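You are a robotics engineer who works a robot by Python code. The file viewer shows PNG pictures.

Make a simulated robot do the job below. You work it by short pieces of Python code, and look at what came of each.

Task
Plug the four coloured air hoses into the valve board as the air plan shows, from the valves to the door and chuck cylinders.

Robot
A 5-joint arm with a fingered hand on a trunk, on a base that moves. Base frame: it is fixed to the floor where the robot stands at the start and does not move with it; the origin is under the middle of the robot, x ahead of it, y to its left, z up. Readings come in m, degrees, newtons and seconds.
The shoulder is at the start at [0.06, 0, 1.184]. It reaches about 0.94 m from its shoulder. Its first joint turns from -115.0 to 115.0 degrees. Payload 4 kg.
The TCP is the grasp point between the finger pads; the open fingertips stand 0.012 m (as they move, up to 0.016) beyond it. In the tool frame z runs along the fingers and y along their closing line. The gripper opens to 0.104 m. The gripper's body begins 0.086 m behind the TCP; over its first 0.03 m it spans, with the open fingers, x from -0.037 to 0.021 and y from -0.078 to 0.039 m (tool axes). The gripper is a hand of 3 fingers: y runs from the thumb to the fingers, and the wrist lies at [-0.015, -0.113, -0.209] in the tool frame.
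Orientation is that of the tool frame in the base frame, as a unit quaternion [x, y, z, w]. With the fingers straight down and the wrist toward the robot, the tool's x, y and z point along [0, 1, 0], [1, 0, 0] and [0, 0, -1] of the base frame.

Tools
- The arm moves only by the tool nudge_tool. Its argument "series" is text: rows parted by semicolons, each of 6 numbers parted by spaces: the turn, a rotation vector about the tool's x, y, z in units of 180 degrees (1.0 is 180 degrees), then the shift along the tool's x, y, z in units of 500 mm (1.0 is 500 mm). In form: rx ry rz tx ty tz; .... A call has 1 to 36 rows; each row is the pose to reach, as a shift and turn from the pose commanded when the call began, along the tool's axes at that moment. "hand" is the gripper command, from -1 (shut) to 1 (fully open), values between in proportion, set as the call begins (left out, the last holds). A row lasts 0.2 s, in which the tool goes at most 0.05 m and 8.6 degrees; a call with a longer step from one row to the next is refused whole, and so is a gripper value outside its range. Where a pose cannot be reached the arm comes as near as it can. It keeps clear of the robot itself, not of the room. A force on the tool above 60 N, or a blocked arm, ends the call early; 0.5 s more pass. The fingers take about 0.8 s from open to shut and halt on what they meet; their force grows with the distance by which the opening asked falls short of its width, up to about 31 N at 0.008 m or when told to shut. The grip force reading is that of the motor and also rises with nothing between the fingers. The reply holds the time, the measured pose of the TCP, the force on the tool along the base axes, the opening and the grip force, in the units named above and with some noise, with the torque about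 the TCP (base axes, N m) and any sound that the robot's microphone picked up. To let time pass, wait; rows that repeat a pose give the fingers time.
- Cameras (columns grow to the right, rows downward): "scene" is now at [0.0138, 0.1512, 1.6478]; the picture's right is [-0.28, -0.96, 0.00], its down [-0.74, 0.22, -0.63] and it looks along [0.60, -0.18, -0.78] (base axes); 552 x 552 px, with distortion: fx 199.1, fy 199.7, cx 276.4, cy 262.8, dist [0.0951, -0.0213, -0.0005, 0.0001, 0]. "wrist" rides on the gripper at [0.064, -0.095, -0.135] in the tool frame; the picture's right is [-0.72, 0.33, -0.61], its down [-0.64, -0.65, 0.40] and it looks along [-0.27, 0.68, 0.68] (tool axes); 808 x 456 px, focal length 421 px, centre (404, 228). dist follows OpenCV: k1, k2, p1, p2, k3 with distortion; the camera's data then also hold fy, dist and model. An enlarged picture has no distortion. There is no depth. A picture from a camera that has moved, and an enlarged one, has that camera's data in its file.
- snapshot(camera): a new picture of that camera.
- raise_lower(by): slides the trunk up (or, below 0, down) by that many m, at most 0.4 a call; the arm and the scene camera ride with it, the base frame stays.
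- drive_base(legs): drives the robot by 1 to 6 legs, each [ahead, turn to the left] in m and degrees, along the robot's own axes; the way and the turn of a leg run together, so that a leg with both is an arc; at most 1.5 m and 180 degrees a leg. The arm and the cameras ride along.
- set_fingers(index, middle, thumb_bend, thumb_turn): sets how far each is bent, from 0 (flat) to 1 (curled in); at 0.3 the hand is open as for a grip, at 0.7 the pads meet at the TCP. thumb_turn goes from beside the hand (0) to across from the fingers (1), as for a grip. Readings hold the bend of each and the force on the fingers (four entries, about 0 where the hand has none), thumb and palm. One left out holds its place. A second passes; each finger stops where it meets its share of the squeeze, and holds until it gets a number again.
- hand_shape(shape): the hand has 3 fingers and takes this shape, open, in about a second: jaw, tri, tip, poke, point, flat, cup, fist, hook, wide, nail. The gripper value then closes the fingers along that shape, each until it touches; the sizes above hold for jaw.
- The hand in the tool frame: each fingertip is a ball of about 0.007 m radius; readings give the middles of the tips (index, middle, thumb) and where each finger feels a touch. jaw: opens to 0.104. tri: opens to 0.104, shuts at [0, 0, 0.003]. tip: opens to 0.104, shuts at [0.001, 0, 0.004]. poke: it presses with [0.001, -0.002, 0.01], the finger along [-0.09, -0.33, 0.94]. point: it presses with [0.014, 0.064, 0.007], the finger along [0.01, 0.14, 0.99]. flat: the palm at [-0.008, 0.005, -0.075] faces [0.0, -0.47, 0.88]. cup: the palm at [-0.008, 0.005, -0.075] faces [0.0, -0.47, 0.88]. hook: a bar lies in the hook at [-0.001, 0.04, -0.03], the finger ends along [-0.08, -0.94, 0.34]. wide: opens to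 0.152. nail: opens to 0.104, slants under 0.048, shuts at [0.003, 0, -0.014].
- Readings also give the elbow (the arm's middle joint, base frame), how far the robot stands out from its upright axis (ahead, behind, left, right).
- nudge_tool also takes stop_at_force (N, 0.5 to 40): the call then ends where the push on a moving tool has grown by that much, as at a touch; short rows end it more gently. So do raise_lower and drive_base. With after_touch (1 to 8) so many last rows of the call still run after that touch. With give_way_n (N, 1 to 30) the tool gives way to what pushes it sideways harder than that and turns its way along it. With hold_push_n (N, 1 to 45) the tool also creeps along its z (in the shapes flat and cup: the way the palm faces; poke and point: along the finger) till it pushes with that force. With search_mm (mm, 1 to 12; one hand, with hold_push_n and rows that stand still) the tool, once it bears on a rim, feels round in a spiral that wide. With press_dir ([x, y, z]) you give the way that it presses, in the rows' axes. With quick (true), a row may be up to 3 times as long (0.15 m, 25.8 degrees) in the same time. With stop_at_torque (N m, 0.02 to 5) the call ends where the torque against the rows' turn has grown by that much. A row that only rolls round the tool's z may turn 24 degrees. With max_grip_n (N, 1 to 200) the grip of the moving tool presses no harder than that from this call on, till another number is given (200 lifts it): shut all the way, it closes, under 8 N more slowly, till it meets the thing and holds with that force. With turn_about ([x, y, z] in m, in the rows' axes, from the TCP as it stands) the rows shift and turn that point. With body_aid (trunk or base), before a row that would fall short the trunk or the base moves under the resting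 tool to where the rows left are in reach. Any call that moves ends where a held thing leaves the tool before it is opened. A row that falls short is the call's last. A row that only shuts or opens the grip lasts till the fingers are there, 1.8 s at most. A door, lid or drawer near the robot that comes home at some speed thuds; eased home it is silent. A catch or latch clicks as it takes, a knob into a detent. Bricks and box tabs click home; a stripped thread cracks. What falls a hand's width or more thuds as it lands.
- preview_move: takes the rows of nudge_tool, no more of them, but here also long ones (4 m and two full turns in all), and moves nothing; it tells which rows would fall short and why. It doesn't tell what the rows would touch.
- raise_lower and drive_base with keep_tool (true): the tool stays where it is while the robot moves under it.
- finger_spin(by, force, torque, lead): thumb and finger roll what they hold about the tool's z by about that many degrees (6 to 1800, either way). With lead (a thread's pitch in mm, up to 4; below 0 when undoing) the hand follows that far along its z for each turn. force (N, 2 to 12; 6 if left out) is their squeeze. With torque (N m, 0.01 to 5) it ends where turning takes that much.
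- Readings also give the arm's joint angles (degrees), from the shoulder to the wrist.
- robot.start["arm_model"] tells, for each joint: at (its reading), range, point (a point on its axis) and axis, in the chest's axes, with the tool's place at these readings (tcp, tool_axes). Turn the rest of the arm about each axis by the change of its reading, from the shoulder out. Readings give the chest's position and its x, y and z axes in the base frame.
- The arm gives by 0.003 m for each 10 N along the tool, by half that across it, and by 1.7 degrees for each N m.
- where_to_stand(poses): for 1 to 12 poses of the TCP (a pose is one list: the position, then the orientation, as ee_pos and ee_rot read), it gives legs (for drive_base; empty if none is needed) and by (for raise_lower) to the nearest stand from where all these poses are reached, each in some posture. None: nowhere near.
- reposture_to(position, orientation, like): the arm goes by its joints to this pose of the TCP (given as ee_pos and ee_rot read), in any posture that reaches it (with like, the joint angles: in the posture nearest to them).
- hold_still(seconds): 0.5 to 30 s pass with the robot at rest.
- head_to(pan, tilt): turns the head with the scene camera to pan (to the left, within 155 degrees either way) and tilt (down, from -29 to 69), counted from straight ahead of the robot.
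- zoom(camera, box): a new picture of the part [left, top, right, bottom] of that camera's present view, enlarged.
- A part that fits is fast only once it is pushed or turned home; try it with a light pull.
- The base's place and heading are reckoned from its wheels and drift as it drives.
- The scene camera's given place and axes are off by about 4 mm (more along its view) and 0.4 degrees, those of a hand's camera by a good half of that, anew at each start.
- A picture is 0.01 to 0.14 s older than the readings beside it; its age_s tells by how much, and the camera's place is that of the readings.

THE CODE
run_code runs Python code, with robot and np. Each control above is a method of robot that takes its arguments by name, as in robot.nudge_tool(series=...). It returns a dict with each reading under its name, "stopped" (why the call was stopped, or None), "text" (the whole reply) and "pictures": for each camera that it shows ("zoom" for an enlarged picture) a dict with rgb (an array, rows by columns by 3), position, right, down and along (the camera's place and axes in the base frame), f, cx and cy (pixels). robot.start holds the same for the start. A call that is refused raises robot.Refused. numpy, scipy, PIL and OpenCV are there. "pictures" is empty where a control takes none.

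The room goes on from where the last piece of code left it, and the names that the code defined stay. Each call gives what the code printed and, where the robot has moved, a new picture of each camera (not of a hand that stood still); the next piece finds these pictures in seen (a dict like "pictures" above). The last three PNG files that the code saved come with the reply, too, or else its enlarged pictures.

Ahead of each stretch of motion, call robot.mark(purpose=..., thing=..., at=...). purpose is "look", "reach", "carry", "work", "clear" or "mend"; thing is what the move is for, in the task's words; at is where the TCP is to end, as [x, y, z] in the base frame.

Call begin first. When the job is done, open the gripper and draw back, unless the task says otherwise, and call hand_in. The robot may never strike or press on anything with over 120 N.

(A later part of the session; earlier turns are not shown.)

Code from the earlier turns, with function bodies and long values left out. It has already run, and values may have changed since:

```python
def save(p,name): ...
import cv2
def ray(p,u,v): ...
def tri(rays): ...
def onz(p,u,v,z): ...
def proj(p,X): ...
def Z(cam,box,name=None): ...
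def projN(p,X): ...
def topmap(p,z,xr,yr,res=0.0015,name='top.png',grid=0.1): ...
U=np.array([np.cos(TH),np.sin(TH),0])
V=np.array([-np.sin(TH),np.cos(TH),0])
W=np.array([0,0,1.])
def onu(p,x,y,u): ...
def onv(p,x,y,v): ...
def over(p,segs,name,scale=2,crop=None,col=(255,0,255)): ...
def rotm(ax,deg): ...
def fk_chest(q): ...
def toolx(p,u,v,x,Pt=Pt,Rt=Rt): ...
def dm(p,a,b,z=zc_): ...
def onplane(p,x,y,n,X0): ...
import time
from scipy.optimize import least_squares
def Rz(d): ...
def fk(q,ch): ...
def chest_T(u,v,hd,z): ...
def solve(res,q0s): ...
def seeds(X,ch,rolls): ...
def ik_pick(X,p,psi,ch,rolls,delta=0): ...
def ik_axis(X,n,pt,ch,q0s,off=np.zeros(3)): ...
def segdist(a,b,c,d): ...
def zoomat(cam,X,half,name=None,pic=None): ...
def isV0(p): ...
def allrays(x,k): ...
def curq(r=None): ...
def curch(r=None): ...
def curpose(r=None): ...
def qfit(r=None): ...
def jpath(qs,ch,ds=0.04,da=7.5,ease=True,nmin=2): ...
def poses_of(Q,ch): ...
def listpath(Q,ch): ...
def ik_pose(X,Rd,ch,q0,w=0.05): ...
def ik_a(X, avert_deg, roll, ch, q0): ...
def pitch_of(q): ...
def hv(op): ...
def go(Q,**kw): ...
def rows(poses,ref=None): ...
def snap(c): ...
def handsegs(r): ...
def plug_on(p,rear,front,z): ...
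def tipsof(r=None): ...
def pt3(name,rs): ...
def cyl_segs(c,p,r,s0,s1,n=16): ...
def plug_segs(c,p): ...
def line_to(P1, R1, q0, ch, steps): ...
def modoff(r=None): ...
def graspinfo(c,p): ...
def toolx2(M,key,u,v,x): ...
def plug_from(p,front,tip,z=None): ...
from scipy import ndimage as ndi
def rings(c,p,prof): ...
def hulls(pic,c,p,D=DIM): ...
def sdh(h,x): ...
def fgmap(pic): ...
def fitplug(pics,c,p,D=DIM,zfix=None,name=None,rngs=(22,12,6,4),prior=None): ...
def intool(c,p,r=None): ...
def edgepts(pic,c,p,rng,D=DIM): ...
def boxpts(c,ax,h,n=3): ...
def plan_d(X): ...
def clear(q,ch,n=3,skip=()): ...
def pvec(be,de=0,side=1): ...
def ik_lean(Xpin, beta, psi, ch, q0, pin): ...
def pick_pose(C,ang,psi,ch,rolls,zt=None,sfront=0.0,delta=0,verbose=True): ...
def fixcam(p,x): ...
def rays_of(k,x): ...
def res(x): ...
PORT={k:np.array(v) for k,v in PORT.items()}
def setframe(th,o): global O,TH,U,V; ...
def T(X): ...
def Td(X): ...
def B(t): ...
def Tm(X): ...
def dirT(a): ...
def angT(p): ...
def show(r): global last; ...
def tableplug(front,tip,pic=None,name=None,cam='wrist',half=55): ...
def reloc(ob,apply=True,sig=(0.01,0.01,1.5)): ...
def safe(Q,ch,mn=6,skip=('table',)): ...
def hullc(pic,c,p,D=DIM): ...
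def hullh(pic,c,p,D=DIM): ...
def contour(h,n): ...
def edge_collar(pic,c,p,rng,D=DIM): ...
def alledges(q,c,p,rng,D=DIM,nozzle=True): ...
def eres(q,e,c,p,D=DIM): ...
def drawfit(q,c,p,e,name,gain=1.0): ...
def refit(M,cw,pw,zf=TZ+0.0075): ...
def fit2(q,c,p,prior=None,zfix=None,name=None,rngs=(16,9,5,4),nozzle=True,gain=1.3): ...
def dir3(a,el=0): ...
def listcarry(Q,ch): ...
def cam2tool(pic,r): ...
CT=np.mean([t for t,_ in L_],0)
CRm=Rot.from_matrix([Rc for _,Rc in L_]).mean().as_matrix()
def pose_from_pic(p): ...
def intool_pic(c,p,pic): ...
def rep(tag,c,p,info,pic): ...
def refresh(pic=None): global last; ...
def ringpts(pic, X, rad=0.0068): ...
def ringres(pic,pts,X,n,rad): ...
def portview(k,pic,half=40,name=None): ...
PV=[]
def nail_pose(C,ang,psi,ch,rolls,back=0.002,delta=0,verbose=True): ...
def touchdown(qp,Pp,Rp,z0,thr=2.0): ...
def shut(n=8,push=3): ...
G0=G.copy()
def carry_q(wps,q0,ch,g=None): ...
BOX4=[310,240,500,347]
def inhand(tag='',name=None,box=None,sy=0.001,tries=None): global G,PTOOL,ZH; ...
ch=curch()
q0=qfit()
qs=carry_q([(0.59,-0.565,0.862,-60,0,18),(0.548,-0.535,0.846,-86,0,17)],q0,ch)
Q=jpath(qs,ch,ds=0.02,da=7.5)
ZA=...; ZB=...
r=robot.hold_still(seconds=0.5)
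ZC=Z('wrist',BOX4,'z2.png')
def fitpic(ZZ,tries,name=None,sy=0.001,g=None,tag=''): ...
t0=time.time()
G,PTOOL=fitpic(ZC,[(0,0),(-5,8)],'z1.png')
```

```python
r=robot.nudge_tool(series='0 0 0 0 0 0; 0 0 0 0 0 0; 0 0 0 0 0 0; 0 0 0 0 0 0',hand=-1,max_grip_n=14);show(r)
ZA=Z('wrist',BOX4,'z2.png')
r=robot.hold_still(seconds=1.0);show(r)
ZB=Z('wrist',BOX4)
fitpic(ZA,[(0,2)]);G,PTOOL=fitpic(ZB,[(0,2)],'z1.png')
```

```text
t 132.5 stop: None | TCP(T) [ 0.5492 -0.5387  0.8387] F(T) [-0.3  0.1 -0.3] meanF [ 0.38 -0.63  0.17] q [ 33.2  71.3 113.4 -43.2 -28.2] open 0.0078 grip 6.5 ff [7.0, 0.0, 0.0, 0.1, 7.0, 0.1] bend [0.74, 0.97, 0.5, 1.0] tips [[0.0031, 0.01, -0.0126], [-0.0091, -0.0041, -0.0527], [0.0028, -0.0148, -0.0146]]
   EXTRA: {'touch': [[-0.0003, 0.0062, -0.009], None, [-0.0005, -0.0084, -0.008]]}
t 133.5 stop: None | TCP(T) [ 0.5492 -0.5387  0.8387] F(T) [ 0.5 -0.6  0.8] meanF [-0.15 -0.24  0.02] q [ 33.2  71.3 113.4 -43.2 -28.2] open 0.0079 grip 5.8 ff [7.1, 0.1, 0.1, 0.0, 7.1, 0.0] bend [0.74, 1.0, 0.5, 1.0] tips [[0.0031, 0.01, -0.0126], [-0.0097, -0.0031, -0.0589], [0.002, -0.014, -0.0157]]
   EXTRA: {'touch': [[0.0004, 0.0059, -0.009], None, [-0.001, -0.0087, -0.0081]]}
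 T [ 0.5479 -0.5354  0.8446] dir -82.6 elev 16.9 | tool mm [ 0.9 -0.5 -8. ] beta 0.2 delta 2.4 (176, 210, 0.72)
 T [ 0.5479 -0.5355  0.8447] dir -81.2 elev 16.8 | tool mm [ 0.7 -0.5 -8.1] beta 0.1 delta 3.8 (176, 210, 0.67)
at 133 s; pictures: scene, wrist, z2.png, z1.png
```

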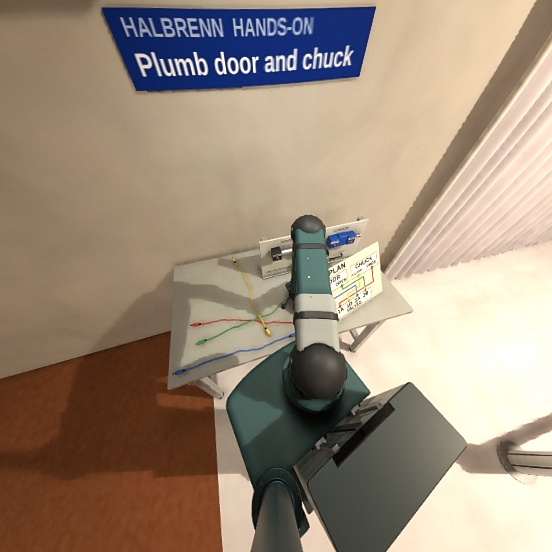

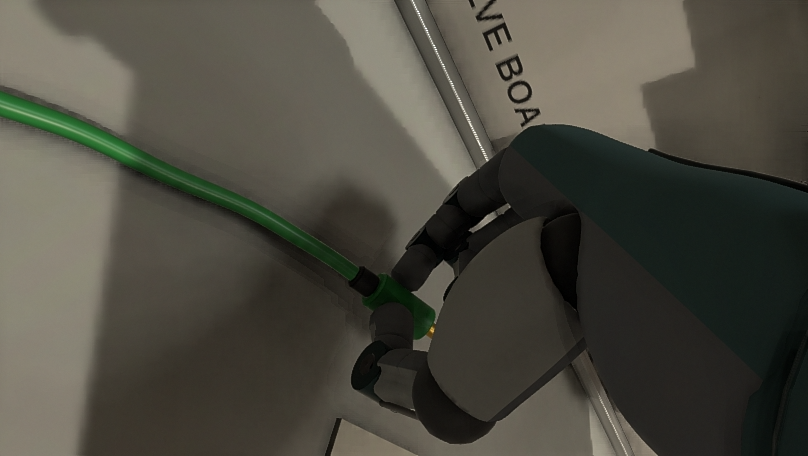

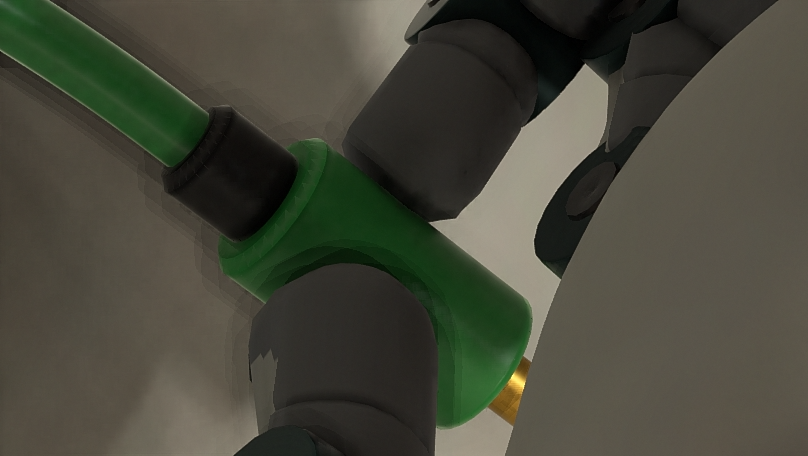

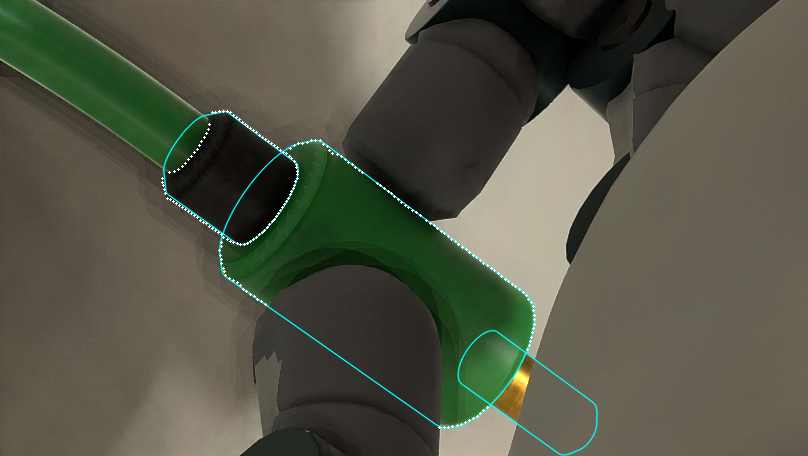

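```python
refresh();ch=curch();q0=qfit()
PORT0={k:v.copy() for k,v in PORT.items()}
for be in (0,3,6,10):
    o=[]
    for back in (0.017,0.007,0):
        X=B(PORT['2B']-[0.0135+back,0,0.003]);q,e=ik_axis(X,U,pvec(be,2,-1),ch,seeds(X,ch,[-110]),off=G);o.append(clear(q,ch,2))
    print(be,q.round(0),o)
pt=pvec(0,2,-1)
qs=carry_q([(0.585,-0.56,0.868,-60,8,pt),(0.612,-0.635,0.882,-32,5,pt),(0.632,-0.735,0.885,-4,2,pt)],q0,ch)
Q=jpath(qs,ch,ds=0.018,da=6);listcarry(Q,ch)
```

```text
0 [  47.   93.   29.   56. -120.] [[(9, 'palm', 'manifold'), (11, 'ring', 'CLAMPblk')], [(-1, 'palm', 'manifold'), (4, 'block', 'CLAMPblk')], [(-8, 'palm', 'manifold'), (-2, 'block', 'CLAMPblk')]]
3 [  47.   89.   39.   48. -122.] [[(13, 'palm', 'manifold'), (19, 'ring', 'CLAMPblk')], [(3, 'palm', 'manifold'), (10, 'fingers', 'manifold')], [(-4, 'palm', 'manifold'), (3, 'fingers', 'manifold')]]
6 [  47.   86.   46.   41. -124.] [[(16, 'palm', 'manifold'), (22, 'fingers', 'manifold')], [(6, 'palm', 'manifold'), (12, 'fingers', 'manifold')], [(-1, 'palm', 'manifold'), (5, 'fingers', 'manifold')]]
10 [  47.   82.   54.   33. -127.] [[(19, 'cam', 'plan'), (20, 'palm', 'manifold')], [(10, 'palm', 'manifold'), (14, 'fingers', 'manifold')], [(3, 'palm', 'manifold'), (7, 'fingers', 'manifold')]]
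[ 33.  71. 112. -40. -29.] plug [ 0.55  -0.537  0.844] dir -80 el 16 tip u 0.555 [(21, 'fingers', 'table'), (26, 'forearm', 'plan')]
[ 33.  71. 110. -34. -30.] plug [ 0.554 -0.538  0.842] dir -78 el 15 tip u 0.559 [(18, 'forearm', 'plan'), (19, 'fingers', 'table')]
[ 33.  70. 107. -25. -32.] plug [ 0.558 -0.541  0.843] dir -76 el 13 tip u 0.565 [(11, 'forearm', 'plan'), (16, 'wrist', 'plan')]
[ 33.  69. 104. -16. -34.] plug [ 0.562 -0.544  0.845] dir -72 el 12 tip u 0.570 [(13, 'forearm', 'plan'), (16, 'wrist', 'plan')]
[ 33.  69. 100.  -8. -38.] plug [ 0.567 -0.548  0.85 ] dir -68 el 10 tip u 0.577 [(22, 'fingers', 'table'), (22, 'forearm', 'plan')]
[ 33.  68.  96.   0. -42.] plug [ 0.574 -0.553  0.858] dir -64 el 8 tip u 0.586 [(28, 'fingers', 'table'), (37, 'forearm', 'plan')]
[ 33.  68.  92.   7. -47.] plug [ 0.585 -0.56   0.868] dir -59 el 7 tip u 0.599 [(36, 'fingers', 'table'), (55, 'forearm', 'plan')]
[ 34.  69.  89.  12. -52.] plug [ 0.595 -0.57   0.875] dir -53 el 6 tip u 0.611 [(42, 'fingers', 'table'), (45, 'palm', 'barrel')]
[ 34.  69.  86.  16. -59.] plug [ 0.6   -0.584  0.878] dir -48 el 6 tip u 0.619 [(39, 'palm', 'barrel'), (39, 'ring', 'OPENport')]
[ 36.  70.  83.  19. -65.] plug [ 0.604 -0.6    0.88 ] dir -42 el 5 tip u 0.624 [(28, 'ring', 'OPENport'), (31, 'palm', 'manifold')]
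[ 37.  71.  80.  21. -72.] plug [ 0.607 -0.617  0.88 ] dir -37 el 5 tip u 0.629 [(18, 'ring', 'OPENport'), (23, 'palm', 'manifold')]
[ 38.  72.  77.  24. -79.] plug [ 0.611 -0.633  0.882] dir -31 el 4 tip u 0.635 [(11, 'ring', 'OPENport'), (16, 'palm', 'manifold')]
[ 39.  73.  74.  27. -85.] plug [ 0.617 -0.649  0.884] dir -26 el 3 tip u 0.641 [(6, 'ring', 'OPENport'), (10, 'block', 'OPENport')]
[ 40.  74.  71.  30. -91.] plug [ 0.621 -0.665  0.885] dir -21 el 3 tip u 0.647 [(3, 'ring', 'OPENport'), (8, 'block', 'OPENport')]
[ 41.  76.  68.  32. -97.] plug [ 0.625 -0.682  0.886] dir -17 el 2 tip u 0.651 [(6, 'block', 'OPENblk'), (7, 'ring', 'OPENport')]
[  43.   77.   65.   34. -102.] plug [ 0.628 -0.699  0.887] dir -12 el 2 tip u 0.655 [(10, 'block', 'OPENblk'), (13, 'palm', 'manifold')]
[  44.   78.   61.   36. -108.] plug [ 0.63  -0.715  0.886] dir -8 el 1 tip u 0.657 [(14, 'palm', 'manifold'), (20, 'block', 'rod')]
[  45.   80.   59.   38. -112.] plug [ 0.631 -0.728  0.886] dir -4 el 1 tip u 0.659 [(16, 'palm', 'manifold'), (20, 'block', 'rod')]
[  45.   80.   58.   39. -114.] plug [ 0.632 -0.735  0.885] dir -3 el 1 tip u 0.659 [(17, 'palm', 'manifold'), (19, 'block', 'rod')]
at 133 s; pictures: none, as the robot has not moved
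```

```python
def campic(P,R):
    Rc=R@CRm;return dict(position=P+R@CT,right=Rc[:,0],down=Rc[:,1],along=Rc[:,2],f=421.4,cx=404.,cy=228.)
HANDPOLY=np.array([[392,270],[405,240],[450,185],[500,150],[520,128],[550,123],[650,148],[808,180],[808,456],[640,456],[610,420],[585,345],[540,385],[492,422],[470,442],[440,444],[415,415],[380,405],[350,385],[352,355],[370,335],[370,305],[362,290],[375,272]],np.float32)
def visible(X,P,R):
    uv=proj(campic(P,R),X);return uv.round(0),round(min(-cv2.pointPolygonTest(HANDPOLY,tuple(map(float,uv)),True),456-uv[1],uv[1],uv[0],808-uv[0]))
for u,v,z,d in ((0.63,-0.735,0.884,-3),(0.63,-0.72,0.884,-6),(0.625,-0.70,0.884,-12),(0.62,-0.68,0.884,-20),(0.635,-0.745,0.91,0),(0.635,-0.76,0.92,0),(0.635,-0.74,0.93,0)):
    q=carry_q([(u,v,z,d,0,pvec(8,2,-1))],Q[-1],ch)[1];P,R,_=fk(q,ch)
    print((u,v,z,d),{k:visible(B(PORT[k]),P,R) for k in('1A','1B','2A','2B')},clear(q,ch,1))
```

```text
(0.63, -0.735, 0.884, -3) {'1A': (array([624., 182.]), -39), '1B': (array([556., 263.]), -87), '2A': (array([485., 346.]), -64), '2B': (array([412., 433.]), 14)} [(20, 'cam', 'plan')]
(0.63, -0.72, 0.884, -6) {'1A': (array([599., 196.]), -59), '1B': (array([534., 281.]), -82), '2A': (array([467., 369.]), -57), '2B': (array([397., 460.]), -4)} [(24, 'cam', 'plan')]
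(0.625, -0.7, 0.884, -12) {'1A': (array([572., 218.]), -87), '1B': (array([515., 310.]), -72), '2A': (array([457., 404.]), -37), '2B': (array([398., 500.]), -44)} [(20, 'block', 'OPENblk')]
(0.62, -0.68, 0.884, -20) {'1A': (array([551., 239.]), -102), '1B': (array([505., 338.]), -58), '2A': (array([460., 437.]), -6), '2B': (array([415., 535.]), -79)} [(14, 'block', 'OPENport')]
(0.635, -0.745, 0.91, 0) {'1A': (array([595., 166.]), -31), '1B': (array([531., 234.]), -86), '2A': (array([464., 304.]), -80), '2B': (array([395., 378.]), -31)} [(8, 'cam', 'plan')]
(0.635, -0.76, 0.92, 0) {'1A': (array([600., 145.]), -9), '1B': (array([539., 209.]), -71), '2A': (array([476., 275.]), -77), '2B': (array([410., 344.]), -41)} [(-1, 'cam', 'plan')]
(0.635, -0.74, 0.93, 0) {'1A': (array([561., 170.]), -42), '1B': (array([502., 232.]), -68), '2A': (array([440., 297.]), -55), '2B': (array([377., 364.]), -24)} [(9, 'cam', 'plan')]
at 133 s; pictures: none, as the robot has not moved
```

```python
def lookpose(k,ch,qs0,be=8):
    best=None
    for du in (-0.045,-0.041):
        for dv in (0.025,0.032,0.04,0.048):
            for dz in (0,0.01,0.02,0.03):
                w=(*(PORT[k]+[du,dv,dz]),-3,0,pvec(be,2,-1));q=carry_q([w],qs0,ch)[1];P,R,_=fk(q,ch)
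                uv,m=visible(B(PORT[k]),P,R);c=clear(q,ch,1)[0][0]
                sc=min(m,26)-dv*60-dz*100+min(c-12,0)*2
                if best is None or sc>best[0]: best=(sc,w,uv,m,c)
    print(best[1][:3],best[2:]);return best[1]
PORT.update({k:PORT0[k]+[0,0,-0.002] for k in PORT0})
wl=lookpose('2B',ch,Q[-1])
qs=carry_q([(0.588,-0.545,0.866,-60,12,pt),(0.610,-0.63,0.89,-33,12,pt),wl],q0,ch)
Q=jpath(qs,ch,ds=0.018,da=6);print([clear(q,ch,1)[0] for q in Q])
if safe(Q,ch,9):
    robot.mark(purpose='carry',thing='green air hose plug to valve port 2B',at=B([0.656,-0.772,0.878]).tolist())
    r=go(Q);ZA=Z('wrist',BOX4,'z1.png');wp=refresh();ZP=zoomat('wrist',B(PORT['2B']),45,'z2.png',wp)
```

```text
(np.float64(0.6323), np.float64(-0.7242999999999999), np.float64(0.8958)) (array([382., 430.]), 23, 18)
[(21, 'fingers', 'table'), (20, 'fingers', 'table'), (20, 'forearm', 'plan'), (26, 'forearm', 'plan'), (32, 'fingers', 'table'), (37, 'fingers', 'table'), (42, 'fingers', 'table'), (45, 'fingers', 'table'), (40, 'palm', 'manifold'), (31, 'palm', 'manifold'), (23, 'palm', 'manifold'), (19, 'palm', 'manifold'), (19, 'palm', 'manifold'), (17, 'ring', 'OPENport'), (20, 'ring', 'OPENport'), (20, 'cam', 'plan'), (19, 'cam', 'plan'), (18, 'cam', 'plan')]
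rows 18 least clearance (17, 'ring', 'OPENport') at row 13
t 137.5 stop: None | TCP(T) [ 0.6323 -0.7304  0.8886] F(T) [ 0.5  1.  -0.1] meanF None q [  44.5   74.3   69.3   27.9 -119.3] open 0.0073 grip 6.3 ff [5.9, 0.0, 0.0, 0.0, 5.8, 0.0] bend [0.74, 1.0, 0.5, 1.0] tips [[0.0031, 0.01, -0.0126], [-0.0092, -0.0024, -0.0582], [0.0011, -0.0142, -0.014]]
   EXTRA: {'touch': [[0.0024, 0.0051, -0.0094], None, [-0.002, -0.0091, -0.0081]]}
at 137 s; pictures: scene, wrist, z1.png, z2.png
```

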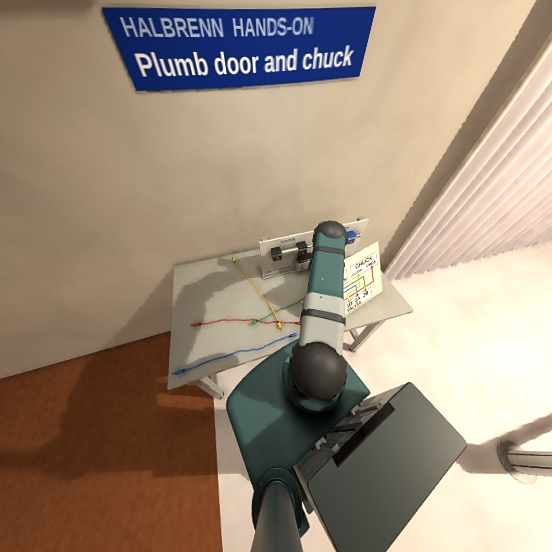

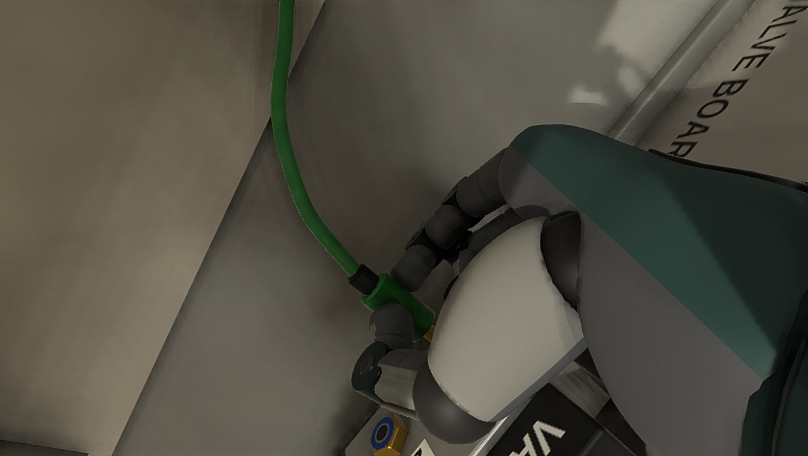

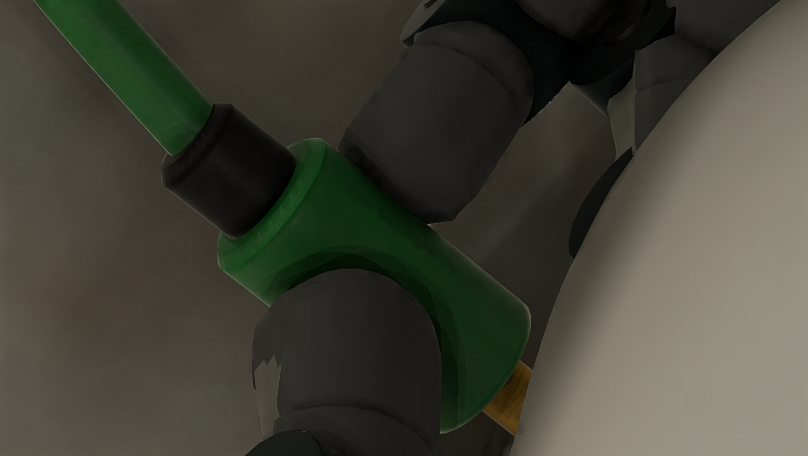

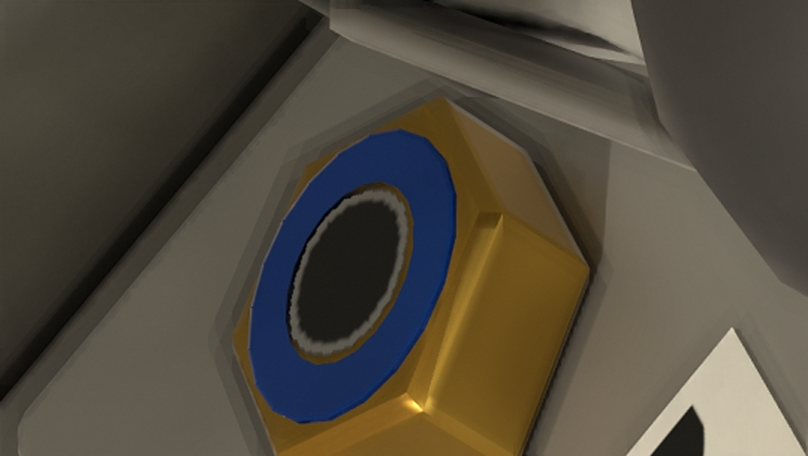

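```python
def ringrefine(pic,X,rad):
    im=cv2.GaussianBlur(pic['rgb'].astype(np.float32),(0,0),0.8);bl=im[...,2]-im[...,0]
    t=np.linspace(0,2*np.pi,180,endpoint=False);rr=np.linspace(rad-0.0012,rad+0.0012,61)
    Y=X+rr[None,:,None]*(np.cos(t)[:,None,None]*V+np.sin(t)[:,None,None]*W);uv=projN(pic,Y)
    Bm=ndi.map_coordinates(bl,[uv[...,1],uv[...,0]],order=1,mode='constant',cval=np.nan);out=[]
    for i in range(len(t)):
        b=Bm[i]
        if np.isnan(b).any() or b[:12].mean()<12: continue
        g=-np.gradient(b);j=np.argmax(g[4:-4])+4
        lo=b[max(0,j-12):j-2].max();hi=b[j+2:j+12].min()
        if lo-hi<15: continue
        w=np.maximum(g[max(0,j-6):j+7],0)**2;k=w@np.arange(max(0,j-6),min(len(b),j+7))/w.sum()
        out.append([np.interp(k,np.arange(61),uv[i,:,0]),np.interp(k,np.arange(61),uv[i,:,1])])
    return np.array(out)
def portview(k,pic,half=40,name=None,z=None):
    z=z or zoomat('wrist',B(PORT[k]),half,None,pic);pts=ringpts(z,B(PORT[k]))
    if pts is None or len(pts)<40: print(k,'not seen');return None
    x=np.array([0,0,7.0])
    for it in range(2):
        s=least_squares(lambda x:ringres(z,pts,B(PORT[k]+[0,x[0]*1e-3,x[1]*1e-3]),U,x[2]*1e-3)*1e4,x,loss='cauchy',f_scale=1.5);x=s.x
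        X=B(PORT[k]+[0,x[0]*1e-3,x[1]*1e-3])
        if it==0: pts=ringrefine(z,X,x[2]*1e-3)
    print(k,'dv,dz,r mm',x.round(2),'inliers',(np.abs(s.fun)<2).sum(),len(pts))
    if name: over(z,[cyl_segs(X,U,x[2]*1e-3,0,0,32)[0]],name,scale=1,col=(0,255,255))
    return dict(k=k,pic=z,pts=pts,X=X,r=x[2])
PV=[portview(v['k'],None,z=v['pic']) for v in PV if v]
PV.append(portview('2B',None,z=ZP,name='z2.png'))
def tri_r(v,rad):
    o=v['pic']['position'];return o+(v['X']-o)*rad/v['r']
for i in (0,2):
    a,b=PV[i],PV[i+1];print('radius from 48 mm pitch',7.0*0.048/np.linalg.norm(tri_r(a,7.0)-tri_r(b,7.0)),'from plane',(a['r']+b['r'])/2*0.048/np.linalg.norm(a['X']-b['X']))
for k,(i,j) in (('1A',(0,2)),('1B',(1,3))):
    rs=[(v['pic']['position'],(v['X']-v['pic']['position'])/np.linalg.norm(v['X']-v['pic']['position'])) for v in(PV[i],PV[j])];X,e=tri(rs);print(k,'triangulated',T(X),e)
for rad in (7.0,7.1,7.2): print(rad,[ (T(tri_r(v,rad))-PORT0[v['k']]).round(4)*1000 for v in PV])
G,PTOOL=fitpic(ZA,[(0,0)],'z1.png')
```

```text
1A dv,dz,r mm [ 0.09 -1.05  7.19] inliers 144 159
1B dv,dz,r mm [ 0.21 -1.12  7.2 ] inliers 180 180
1A dv,dz,r mm [-2.59 -1.51  7.26] inliers 139 151
1B dv,dz,r mm [-2.95 -1.5   7.32] inliers 106 106
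2B dv,dz,r mm [-3.64 -0.97  7.3 ] inliers 180 180
radius from 48 mm pitch 7.241943694031954 from plane 7.211906613383064
radius from 48 mm pitch 7.365310322315436 from plane 7.233749836451944
1A triangulated [ 0.6786 -0.633   0.8804] [0.0006818981460826919, 0.000681898146082812]
1B triangulated [ 0.6795 -0.6834  0.8797] [0.0007512331976598918, 0.0007512331976600472]
7.0 [array([-5.1,  4.2,  0.5]), array([-5.4,  5.8,  0.6]), array([-5.9,  0.4,  1.8]), array([-7.3,  2.8,  3. ]), array([-5.2, -1. ,  3.7])]
7.1 [array([-2.4,  2. , -1.4]), array([-2.7,  3. , -1.3]), array([-3.6, -0.7, -0.3]), array([-5.,  1.,  1.]), array([-3.5, -1.9,  1.5])]
7.2 [array([ 0.3, -0.1, -3.2]), array([ 0. ,  0.2, -3.2]), array([-1.3, -1.9, -2.3]), array([-2.7, -0.8, -1.1]), array([-1.8, -2.8, -0.7])]
 T [ 0.6303 -0.7262  0.8963] dir 1.2 elev 8.5 | tool mm [ 1.  -0.8 -8.1] beta -1.4 delta -0.1 (154, 191, 0.65)
at 137 s; pictures: z2.png, z1.png
```

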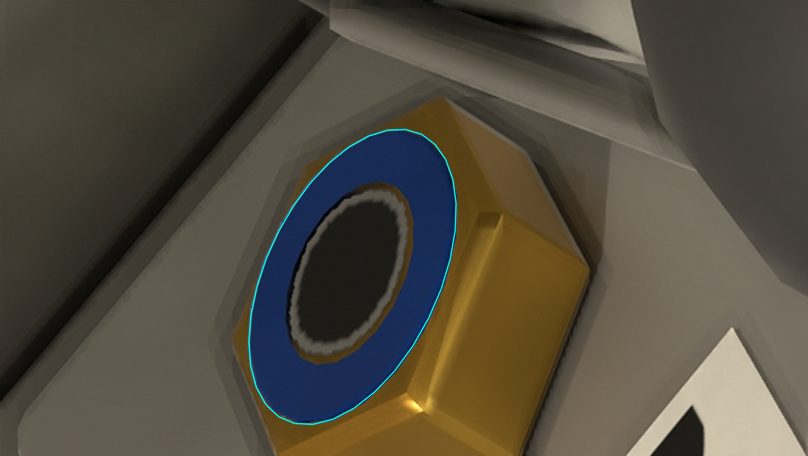

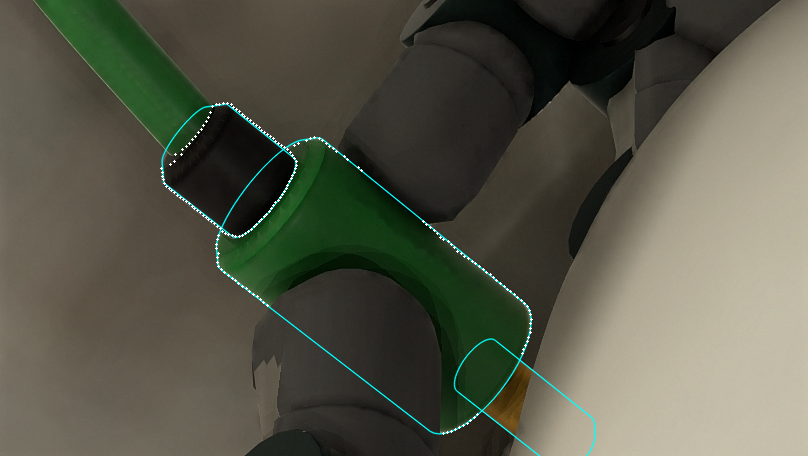

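```python
RING=7.22
MOUTH=tri_r(PV[-1],RING);print(T(MOUTH))
refresh();ch=curch();q0=qfit()
def tip_pose(X,bh,ch,q0,de=None):
    # hand leaning bh about its closing line, the plug's tip (as it now sits in the hand) at X
    de=np.degrees(np.arcsin(PTOOL[1])) if de is None else de
    q,e=ik_axis(X,U,pvec(bh,de,np.sign(PTOOL[0])),ch,[q0],off=G+0.0275*PTOOL)
    if e>1e-3: print('IK miss',e)
    return q
qa=tip_pose(MOUTH-0.007*U+0.015*V+0.002*W,5,ch,q0);qb=tip_pose(MOUTH-0.004*U,3.5,ch,qa);print(qb,clear(qb,ch))
Q=jpath([q0,qa,qb],ch,ds=0.012,da=4)
if safe(Q,ch,6):
    r=go(np.vstack([Q,Q[-1:]]));ZA=Z('wrist',BOX4);wp=refresh()
    G,PTOOL=fitpic(ZA,[(-1,0)],'z1.png');P,R=pose_from_pic(ZA);print('tip - mouth (mm)',Td(P+R@(G+0.0275*PTOOL)-MOUTH)*1000)
    zoomat('scene',B(PORT['2B']),25,'z2.png')
```

```text
[ 0.6719 -0.7752  0.8866]
[  48.0901   85.4739   45.9949   45.2354 -125.0691] [(16, 'palm', 'manifold'), (16, 'ring', 'CLAMPblk'), (21, 'block', 'CLAMPport')]
rows 7 least clearance (16, 'palm', 'manifold') at row 6
t 139.2 stop: None | TCP(T) [ 0.6435 -0.78    0.8787] F(T) [-0.2 -0.2  0.4] meanF None q [  48.    85.5   45.8   45.4 -125.1] open 0.007 grip 6.3 ff [7.5, 0.1, 0.0, 0.0, 7.4, 0.0] bend [0.74, 1.0, 0.5, 1.0] tips [[0.0031, 0.01, -0.0126], [-0.0092, -0.0024, -0.0582], [0.0011, -0.0142, -0.014]]
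   EXTRA: {'touch': [[0.0021, 0.0061, -0.0102], None, [-0.0004, -0.009, -0.0077]]}
 T [ 0.6424 -0.7769  0.8843] dir 2.0 elev 4.2 | tool mm [ 1.1 -0.6 -8.1] beta -0.9 delta -1.2 (135, 193, 0.61)
tip - mouth (mm) [-2.0222 -0.714  -0.3339]
at 140 s; pictures: scene, wrist, z1.png, z2.png
```

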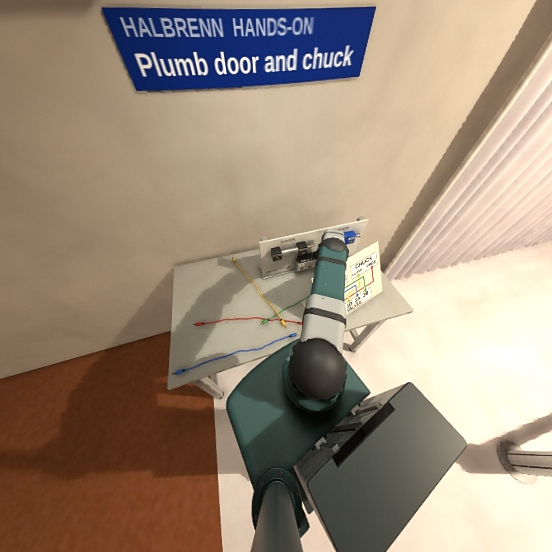

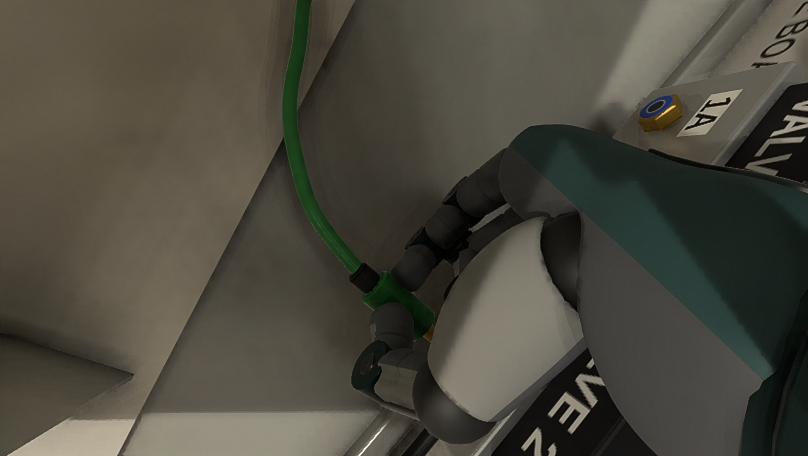

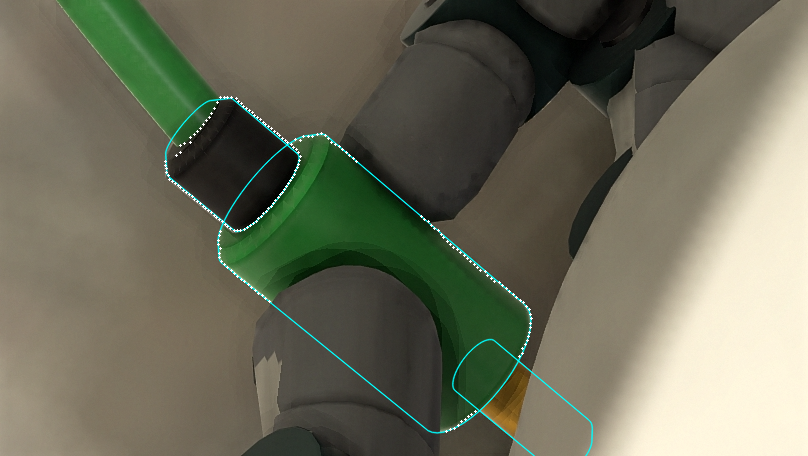

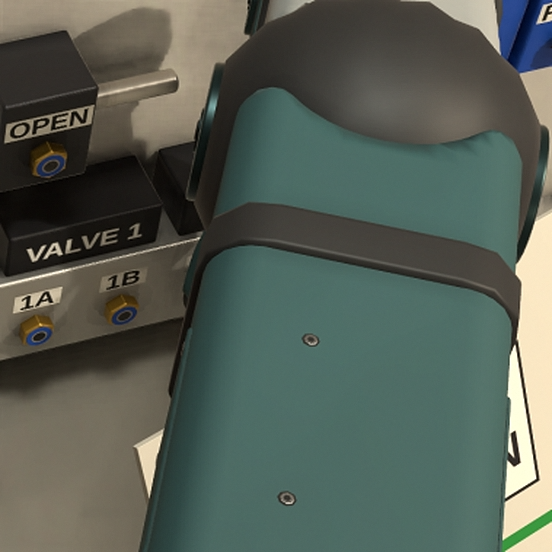

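```python
v=portview('1A',wp);PV.append(v);X1=tri_r(v,RING);print('1A - mouth',Td(X1-MOUTH)*1000)
def tipnow(): P,R=curpose();return P+R@(G+0.0275*PTOOL)
def advance(depths,bh,thr,lat=(0,0),**kw):
    ch=curch();q=qfit();Q=[]
    for d in depths:
        q=tip_pose(MOUTH+d*U+lat[0]*V+lat[1]*W,bh,ch,q);Q.append(q)
    r=go(np.array(Q),stop_at_force=thr,**kw);print('tip - mouth (mm)',(Td(tipnow()-MOUTH)*1000).round(1));return r
robot.mark(purpose='work',thing='green air hose plug into valve port 2B',at=(curpose()[0]+0.016*U).tolist())
r=advance([-0.0018]+list(np.arange(-0.001,0.0051,0.001)),3.5,2.5)
ZA=Z('wrist',BOX4);refresh(ZA);g_,p_=fitpic(ZA,[(0,-1)],'z1.png');P,R=pose_from_pic(ZA);print('tip - mouth (mm)',Td(P+R@(g_+0.0275*p_)-MOUTH)*1000)
```

```text
1A dv,dz,r mm [-2.1  -1.21  7.32] inliers 180 180
1A - mouth [  0.0721 142.9295   0.0062]
t 141.4 stop: None | TCP(T) [ 0.65   -0.7806  0.8788] F(T) [-0.9  1.  -0.7] meanF None q [  47.7   87.4   41.4   48.5 -125.6] open 0.0072 grip 7.8 ff [8.2, 0.0, 0.0, 0.1, 7.1, 0.0] bend [0.74, 1.0, 0.5, 1.0] tips [[0.0031, 0.01, -0.0126], [-0.0092, -0.0024, -0.0582], [0.0022, -0.0136, -0.0151]]
   EXTRA: {'touch': [[0.0015, 0.0062, -0.01], None, [-0.0012, -0.0082, -0.0077]]}
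tip - mouth (mm) [3.9 0.5 0.5]
 T [ 0.6484 -0.7761  0.8864] dir 3.4 elev -0.5 | tool mm [ 1.5 -0.2 -8.4] beta 1.9 delta 2.0 (154, 199, 0.56)
tip - mouth (mm) [ 3.9408  0.8072 -0.4808]
at 141 s; pictures: scene, wrist, z1.png
```

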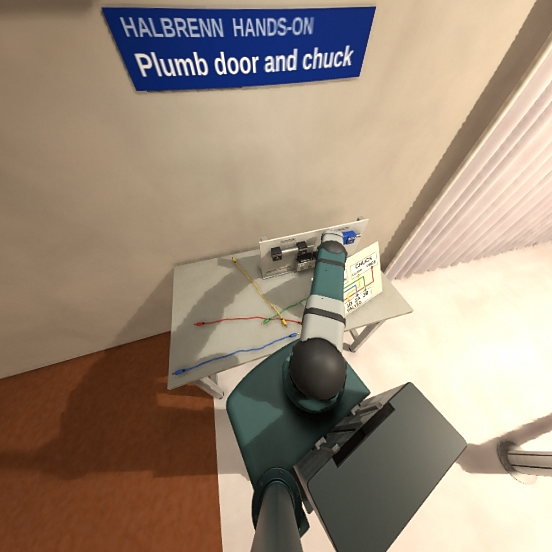

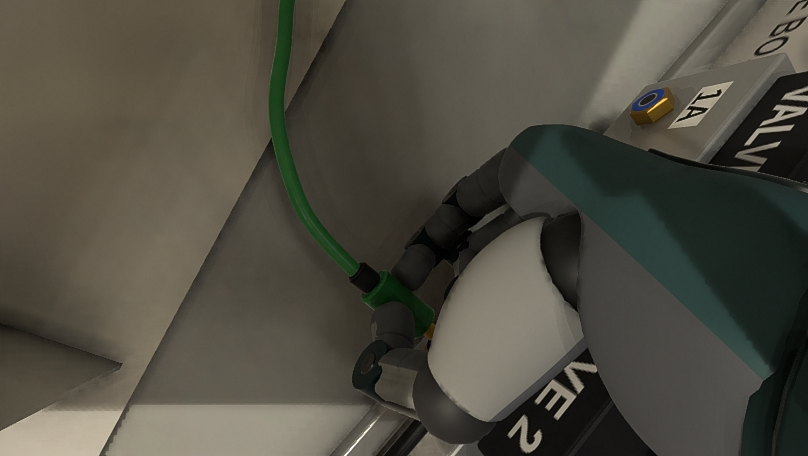

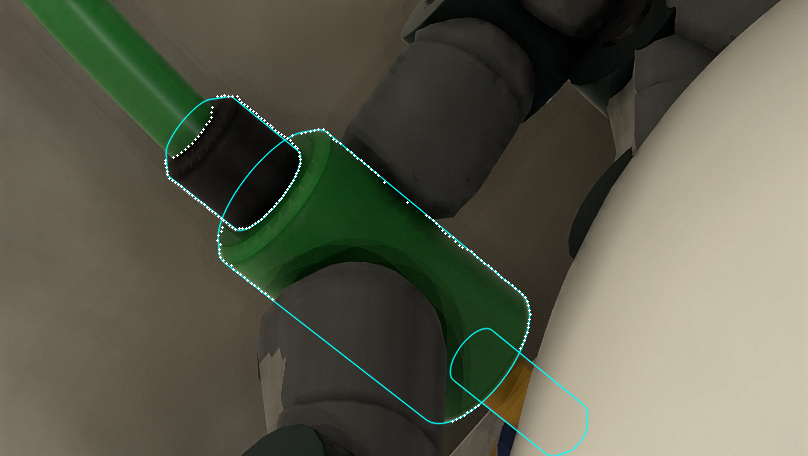

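```python
G,PTOOL=g_,p_
def body_pose(d,bh,ch,q0,lat=(0,0),de=0):
    q,e=ik_axis(MOUTH+(d-0.0275)*U+lat[0]*V+lat[1]*W,U,pvec(bh,de,np.sign(PTOOL[0])),ch,[q0],off=G)
    if e>1e-3: print('IK miss',e)
    return q
def push(depths,bhs,thr,lat=(0,0),**kw):
    ch=curch();q=qfit();Q=[]
    for d,b in zip(depths,bhs):
        q=body_pose(d,b,ch,q,lat);Q.append(q)
    print('clear at end',clear(Q[-1],ch,2))
    r=go(np.array(Q),stop_at_force=thr,**kw);P,R=curpose();print('depth by hand (mm)',(Td(P+R@G+0.0275*U-MOUTH)*1000).round(1));return r
ds_=np.arange(0.005,0.0171,0.001)
r=push(ds_,np.interp(ds_,[0.005,0.011],[4,9]),8,lat=(0.0004,-0.0003))
ZA=Z('wrist',BOX4);refresh(ZA);g_,p_=fitpic(ZA,[(5,0),(9,0)],'z1.png');P,R=pose_from_pic(ZA);print('tip - mouth (mm)',Td(P+R@(g_+0.0275*p_)-MOUTH)*1000)
```

```text
clear at end [(1, 'palm', 'manifold'), (4, 'fingers', 'manifold')]
t 144.8 stop: stopped in row 13: the force on the tool changed by as much as was asked; the commanded pose now lies on the row's line, as far along as the tool got | TCP(T) [ 0.6592 -0.7796  0.8786] F(T) [-3.6 -1.1  0.7] meanF None q [  47.2   83.7   50.2   37.8 -127.5] open 0.0068 grip 13.5 ff [12.3, 0.0, 0.1, 0.0, 13.6, 0.0] bend [0.75, 1.0, 0.5, 1.0] tips [[0.0055, 0.0095, -0.0138], [-0.0092, -0.0024, -0.0582], [0.0029, -0.0141, -0.0141]]
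   EXTRA: {'touch': [[0.0054, 0.0057, -0.0108], None, [0.0003, -0.0089, -0.0079]]}
depth by hand (mm) [12.1  0.8 -1.9]
 T [ 0.6547 -0.7756  0.8857] dir 1.4 elev -0.9 | tool mm [ 3.9 -1.  -8.5] beta 8.4 delta 1.6 (155, 199, 0.59)
tip - mouth (mm) [10.3137  0.3325 -1.3432]
at 145 s; pictures: scene, wrist, z1.png
```

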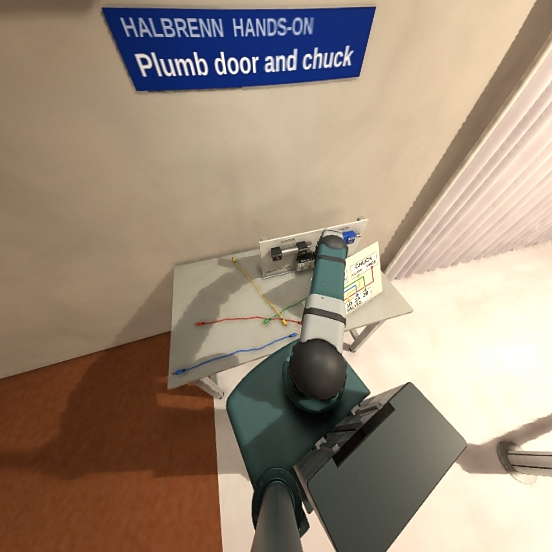

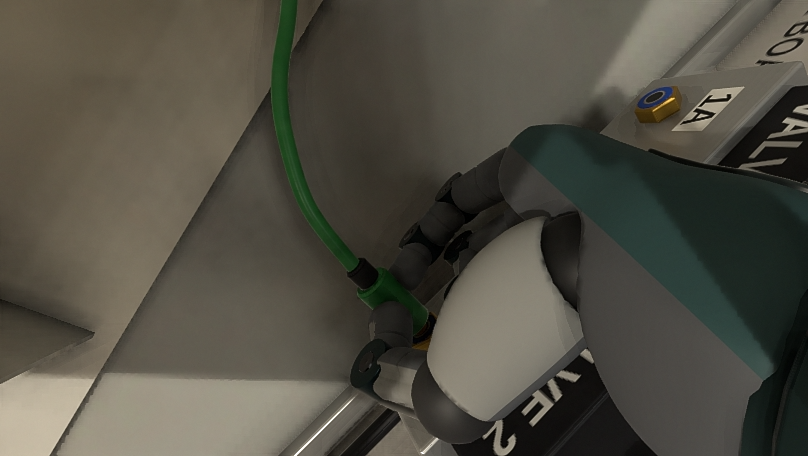

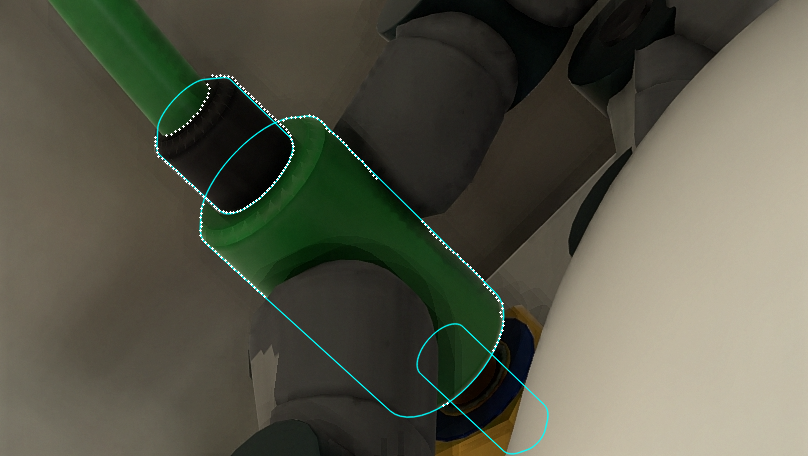

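```python
ds_=np.arange(0.0135,0.0221,0.001)
r=push(ds_,np.interp(ds_,[0.0135,0.017],[10,13]),12,lat=(0.0004,-0.0005))
ZA=Z('wrist',BOX4);refresh(ZA);G_keep=G.copy();g_,p_=fitpic(ZA,[(9,0),(13,0)],'z1.png',g=g_);P,R=pose_from_pic(ZA);print('tip - mouth (mm)',Td(P+R@(g_+0.0275*p_)-MOUTH)*1000)
```

```text
clear at end [(1, 'palm', 'manifold'), (2, 'fingers', 'manifold')]
t 147.1 stop: None | TCP(T) [ 0.6627 -0.7799  0.8796] F(T) [-13.1  -0.5  -1. ] meanF None q [  47.    81.7   55.4   30.8 -130.6] open 0.0069 grip 13.9 ff [14.5, 4.6, 0.1, 0.0, 13.4, 0.0] bend [0.74, 1.0, 0.5, 1.0] tips [[0.0024, 0.0096, -0.0136], [-0.0092, -0.0024, -0.0582], [0.004, -0.0134, -0.0147]]
   EXTRA: {'touch': [[0.0009, 0.006, -0.0103], [-0.0181, 0.0258, -0.0318], [0.0004, -0.0077, -0.0073]]}
depth by hand (mm) [15.   0.6 -1.3]
 T [ 0.6547 -0.774   0.8854] dir -0.9 elev 0.1 | tool mm [ 6.6 -0.4 -9.3] beta 13.6 delta -1.1 (176, 206, 0.7)
tip - mouth (mm) [10.2858  0.7918 -1.1463]
at 147 s; pictures: scene, wrist, z1.png
```

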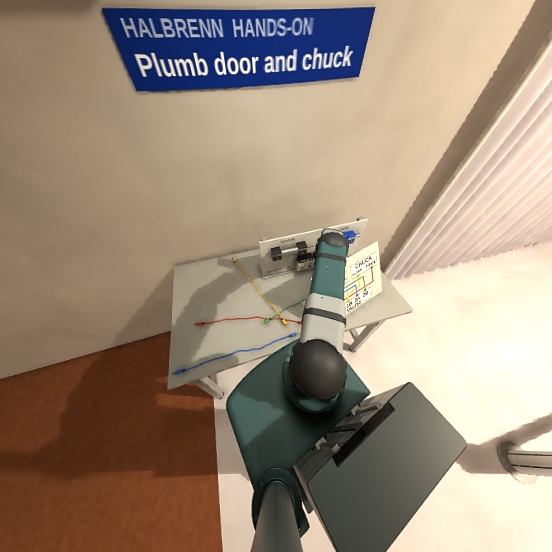

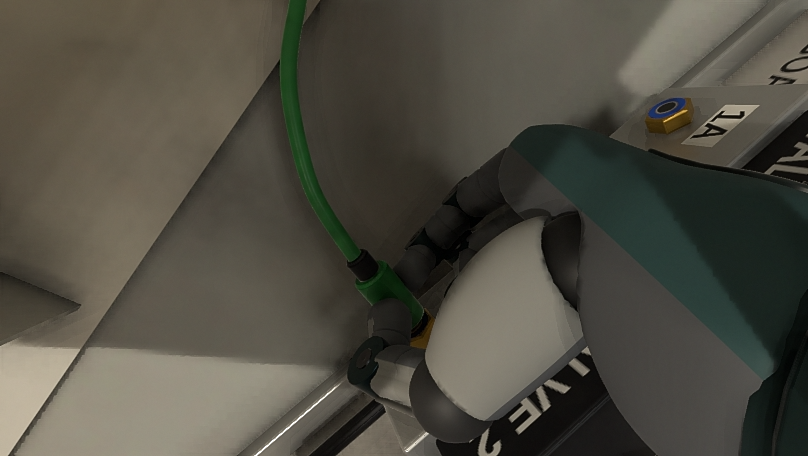

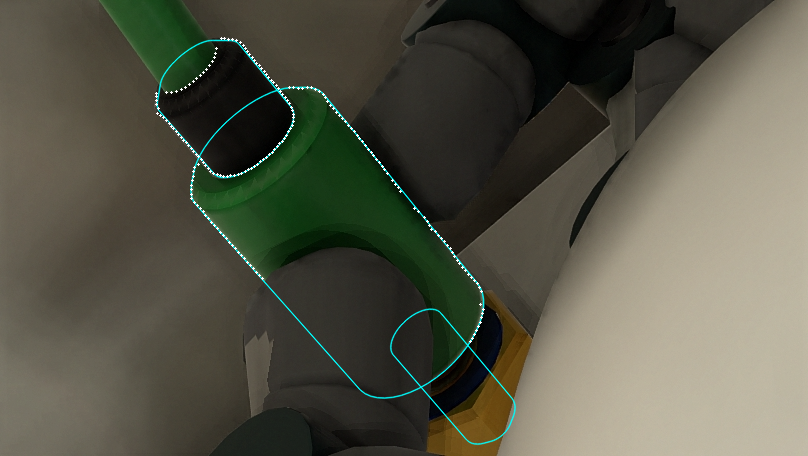

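```python
def straight(dists,thr=None,**kw):
    # moves along the port axis from the commanded pose
    P,R=curpose();ch=curch();q0=qfit();Q=[ik_axis(P+R@G+d*U,R@PTOOL,PTOOL,ch,[q0],off=G)[0] for d in dists]
    if thr: kw['stop_at_force']=thr
    return go(np.array(Q),**kw)
G,PTOOL=g_,p_
r=straight([-0.003,-0.006,-0.007,-0.007])
def depth(name=None,tries=None):
    global G,PTOOL
    ZA=Z('wrist',BOX4);refresh(ZA);b=np.degrees(np.arctan2(PTOOL[2],abs(PTOOL[0])))
    G,PTOOL=fitpic(ZA,tries or [(b,0)],name);print('tip - mouth (mm)',(Td(tipnow()-MOUTH)*1000).round(1))
depth('z1.png')
r=straight([-0.001,-0.002,-0.003,-0.004],3.0)
depth('z2.png')
```

```text
t 148.4 stop: None | TCP(T) [ 0.6616 -0.7799  0.8796] F(T) [ 0.1 -1.7  1.5] meanF None q [  47.1   81.    56.8   29.7 -130.7] open 0.0069 grip 13.9 ff [10.5, 0.3, 0.0, 0.1, 11.4, 0.1] bend [0.74, 1.0, 0.5, 1.0] tips [[0.0037, 0.0098, -0.0133], [-0.0092, -0.0024, -0.0582], [0.0022, -0.0133, -0.0143]]
   EXTRA: {'touch': [[0.0032, 0.0064, -0.0106], None, [-0.0006, -0.0077, -0.008]]}
 T [ 0.6549 -0.7746  0.8852] dir 0.0 elev -0.1 | tool mm [ 5.6 -0.3 -8.5] beta 13.3 delta -0.1 (167, 207, 0.61)
tip - mouth (mm) [10.6  0.6 -1.5]
t 149.8 stop: stopped in row 4: the force on the tool changed by as much as was asked; the commanded pose now lies on the row's line, as far along as the tool got | TCP(T) [ 0.6609 -0.7805  0.8798] F(T) [ 0.5 -0.2  0.9] meanF None q [  47.2   80.9   57.1   29.6 -130.7] open 0.0061 grip 13.7 ff [12.2, 0.0, 0.0, 0.0, 12.4, 0.0] bend [0.74, 1.0, 0.5, 1.0] tips [[0.0037, 0.0098, -0.0133], [-0.0092, -0.0024, -0.0582], [0.0008, -0.0126, -0.0144]]
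   EXTRA: {'touch': [[0.0019, 0.0053, -0.0086], None, [-0.002, -0.0079, -0.0075]]}
 T [ 0.6547 -0.7752  0.8858] dir 1.2 elev -0.6 | tool mm [ 4.5 -0.3 -8.2] beta 12.8 delta 1.2 (169, 210, 0.62)
tip - mouth (mm) [10.3  0.6 -1.2]
at 150 s; pictures: scene, wrist, z1.png, z2.png
```

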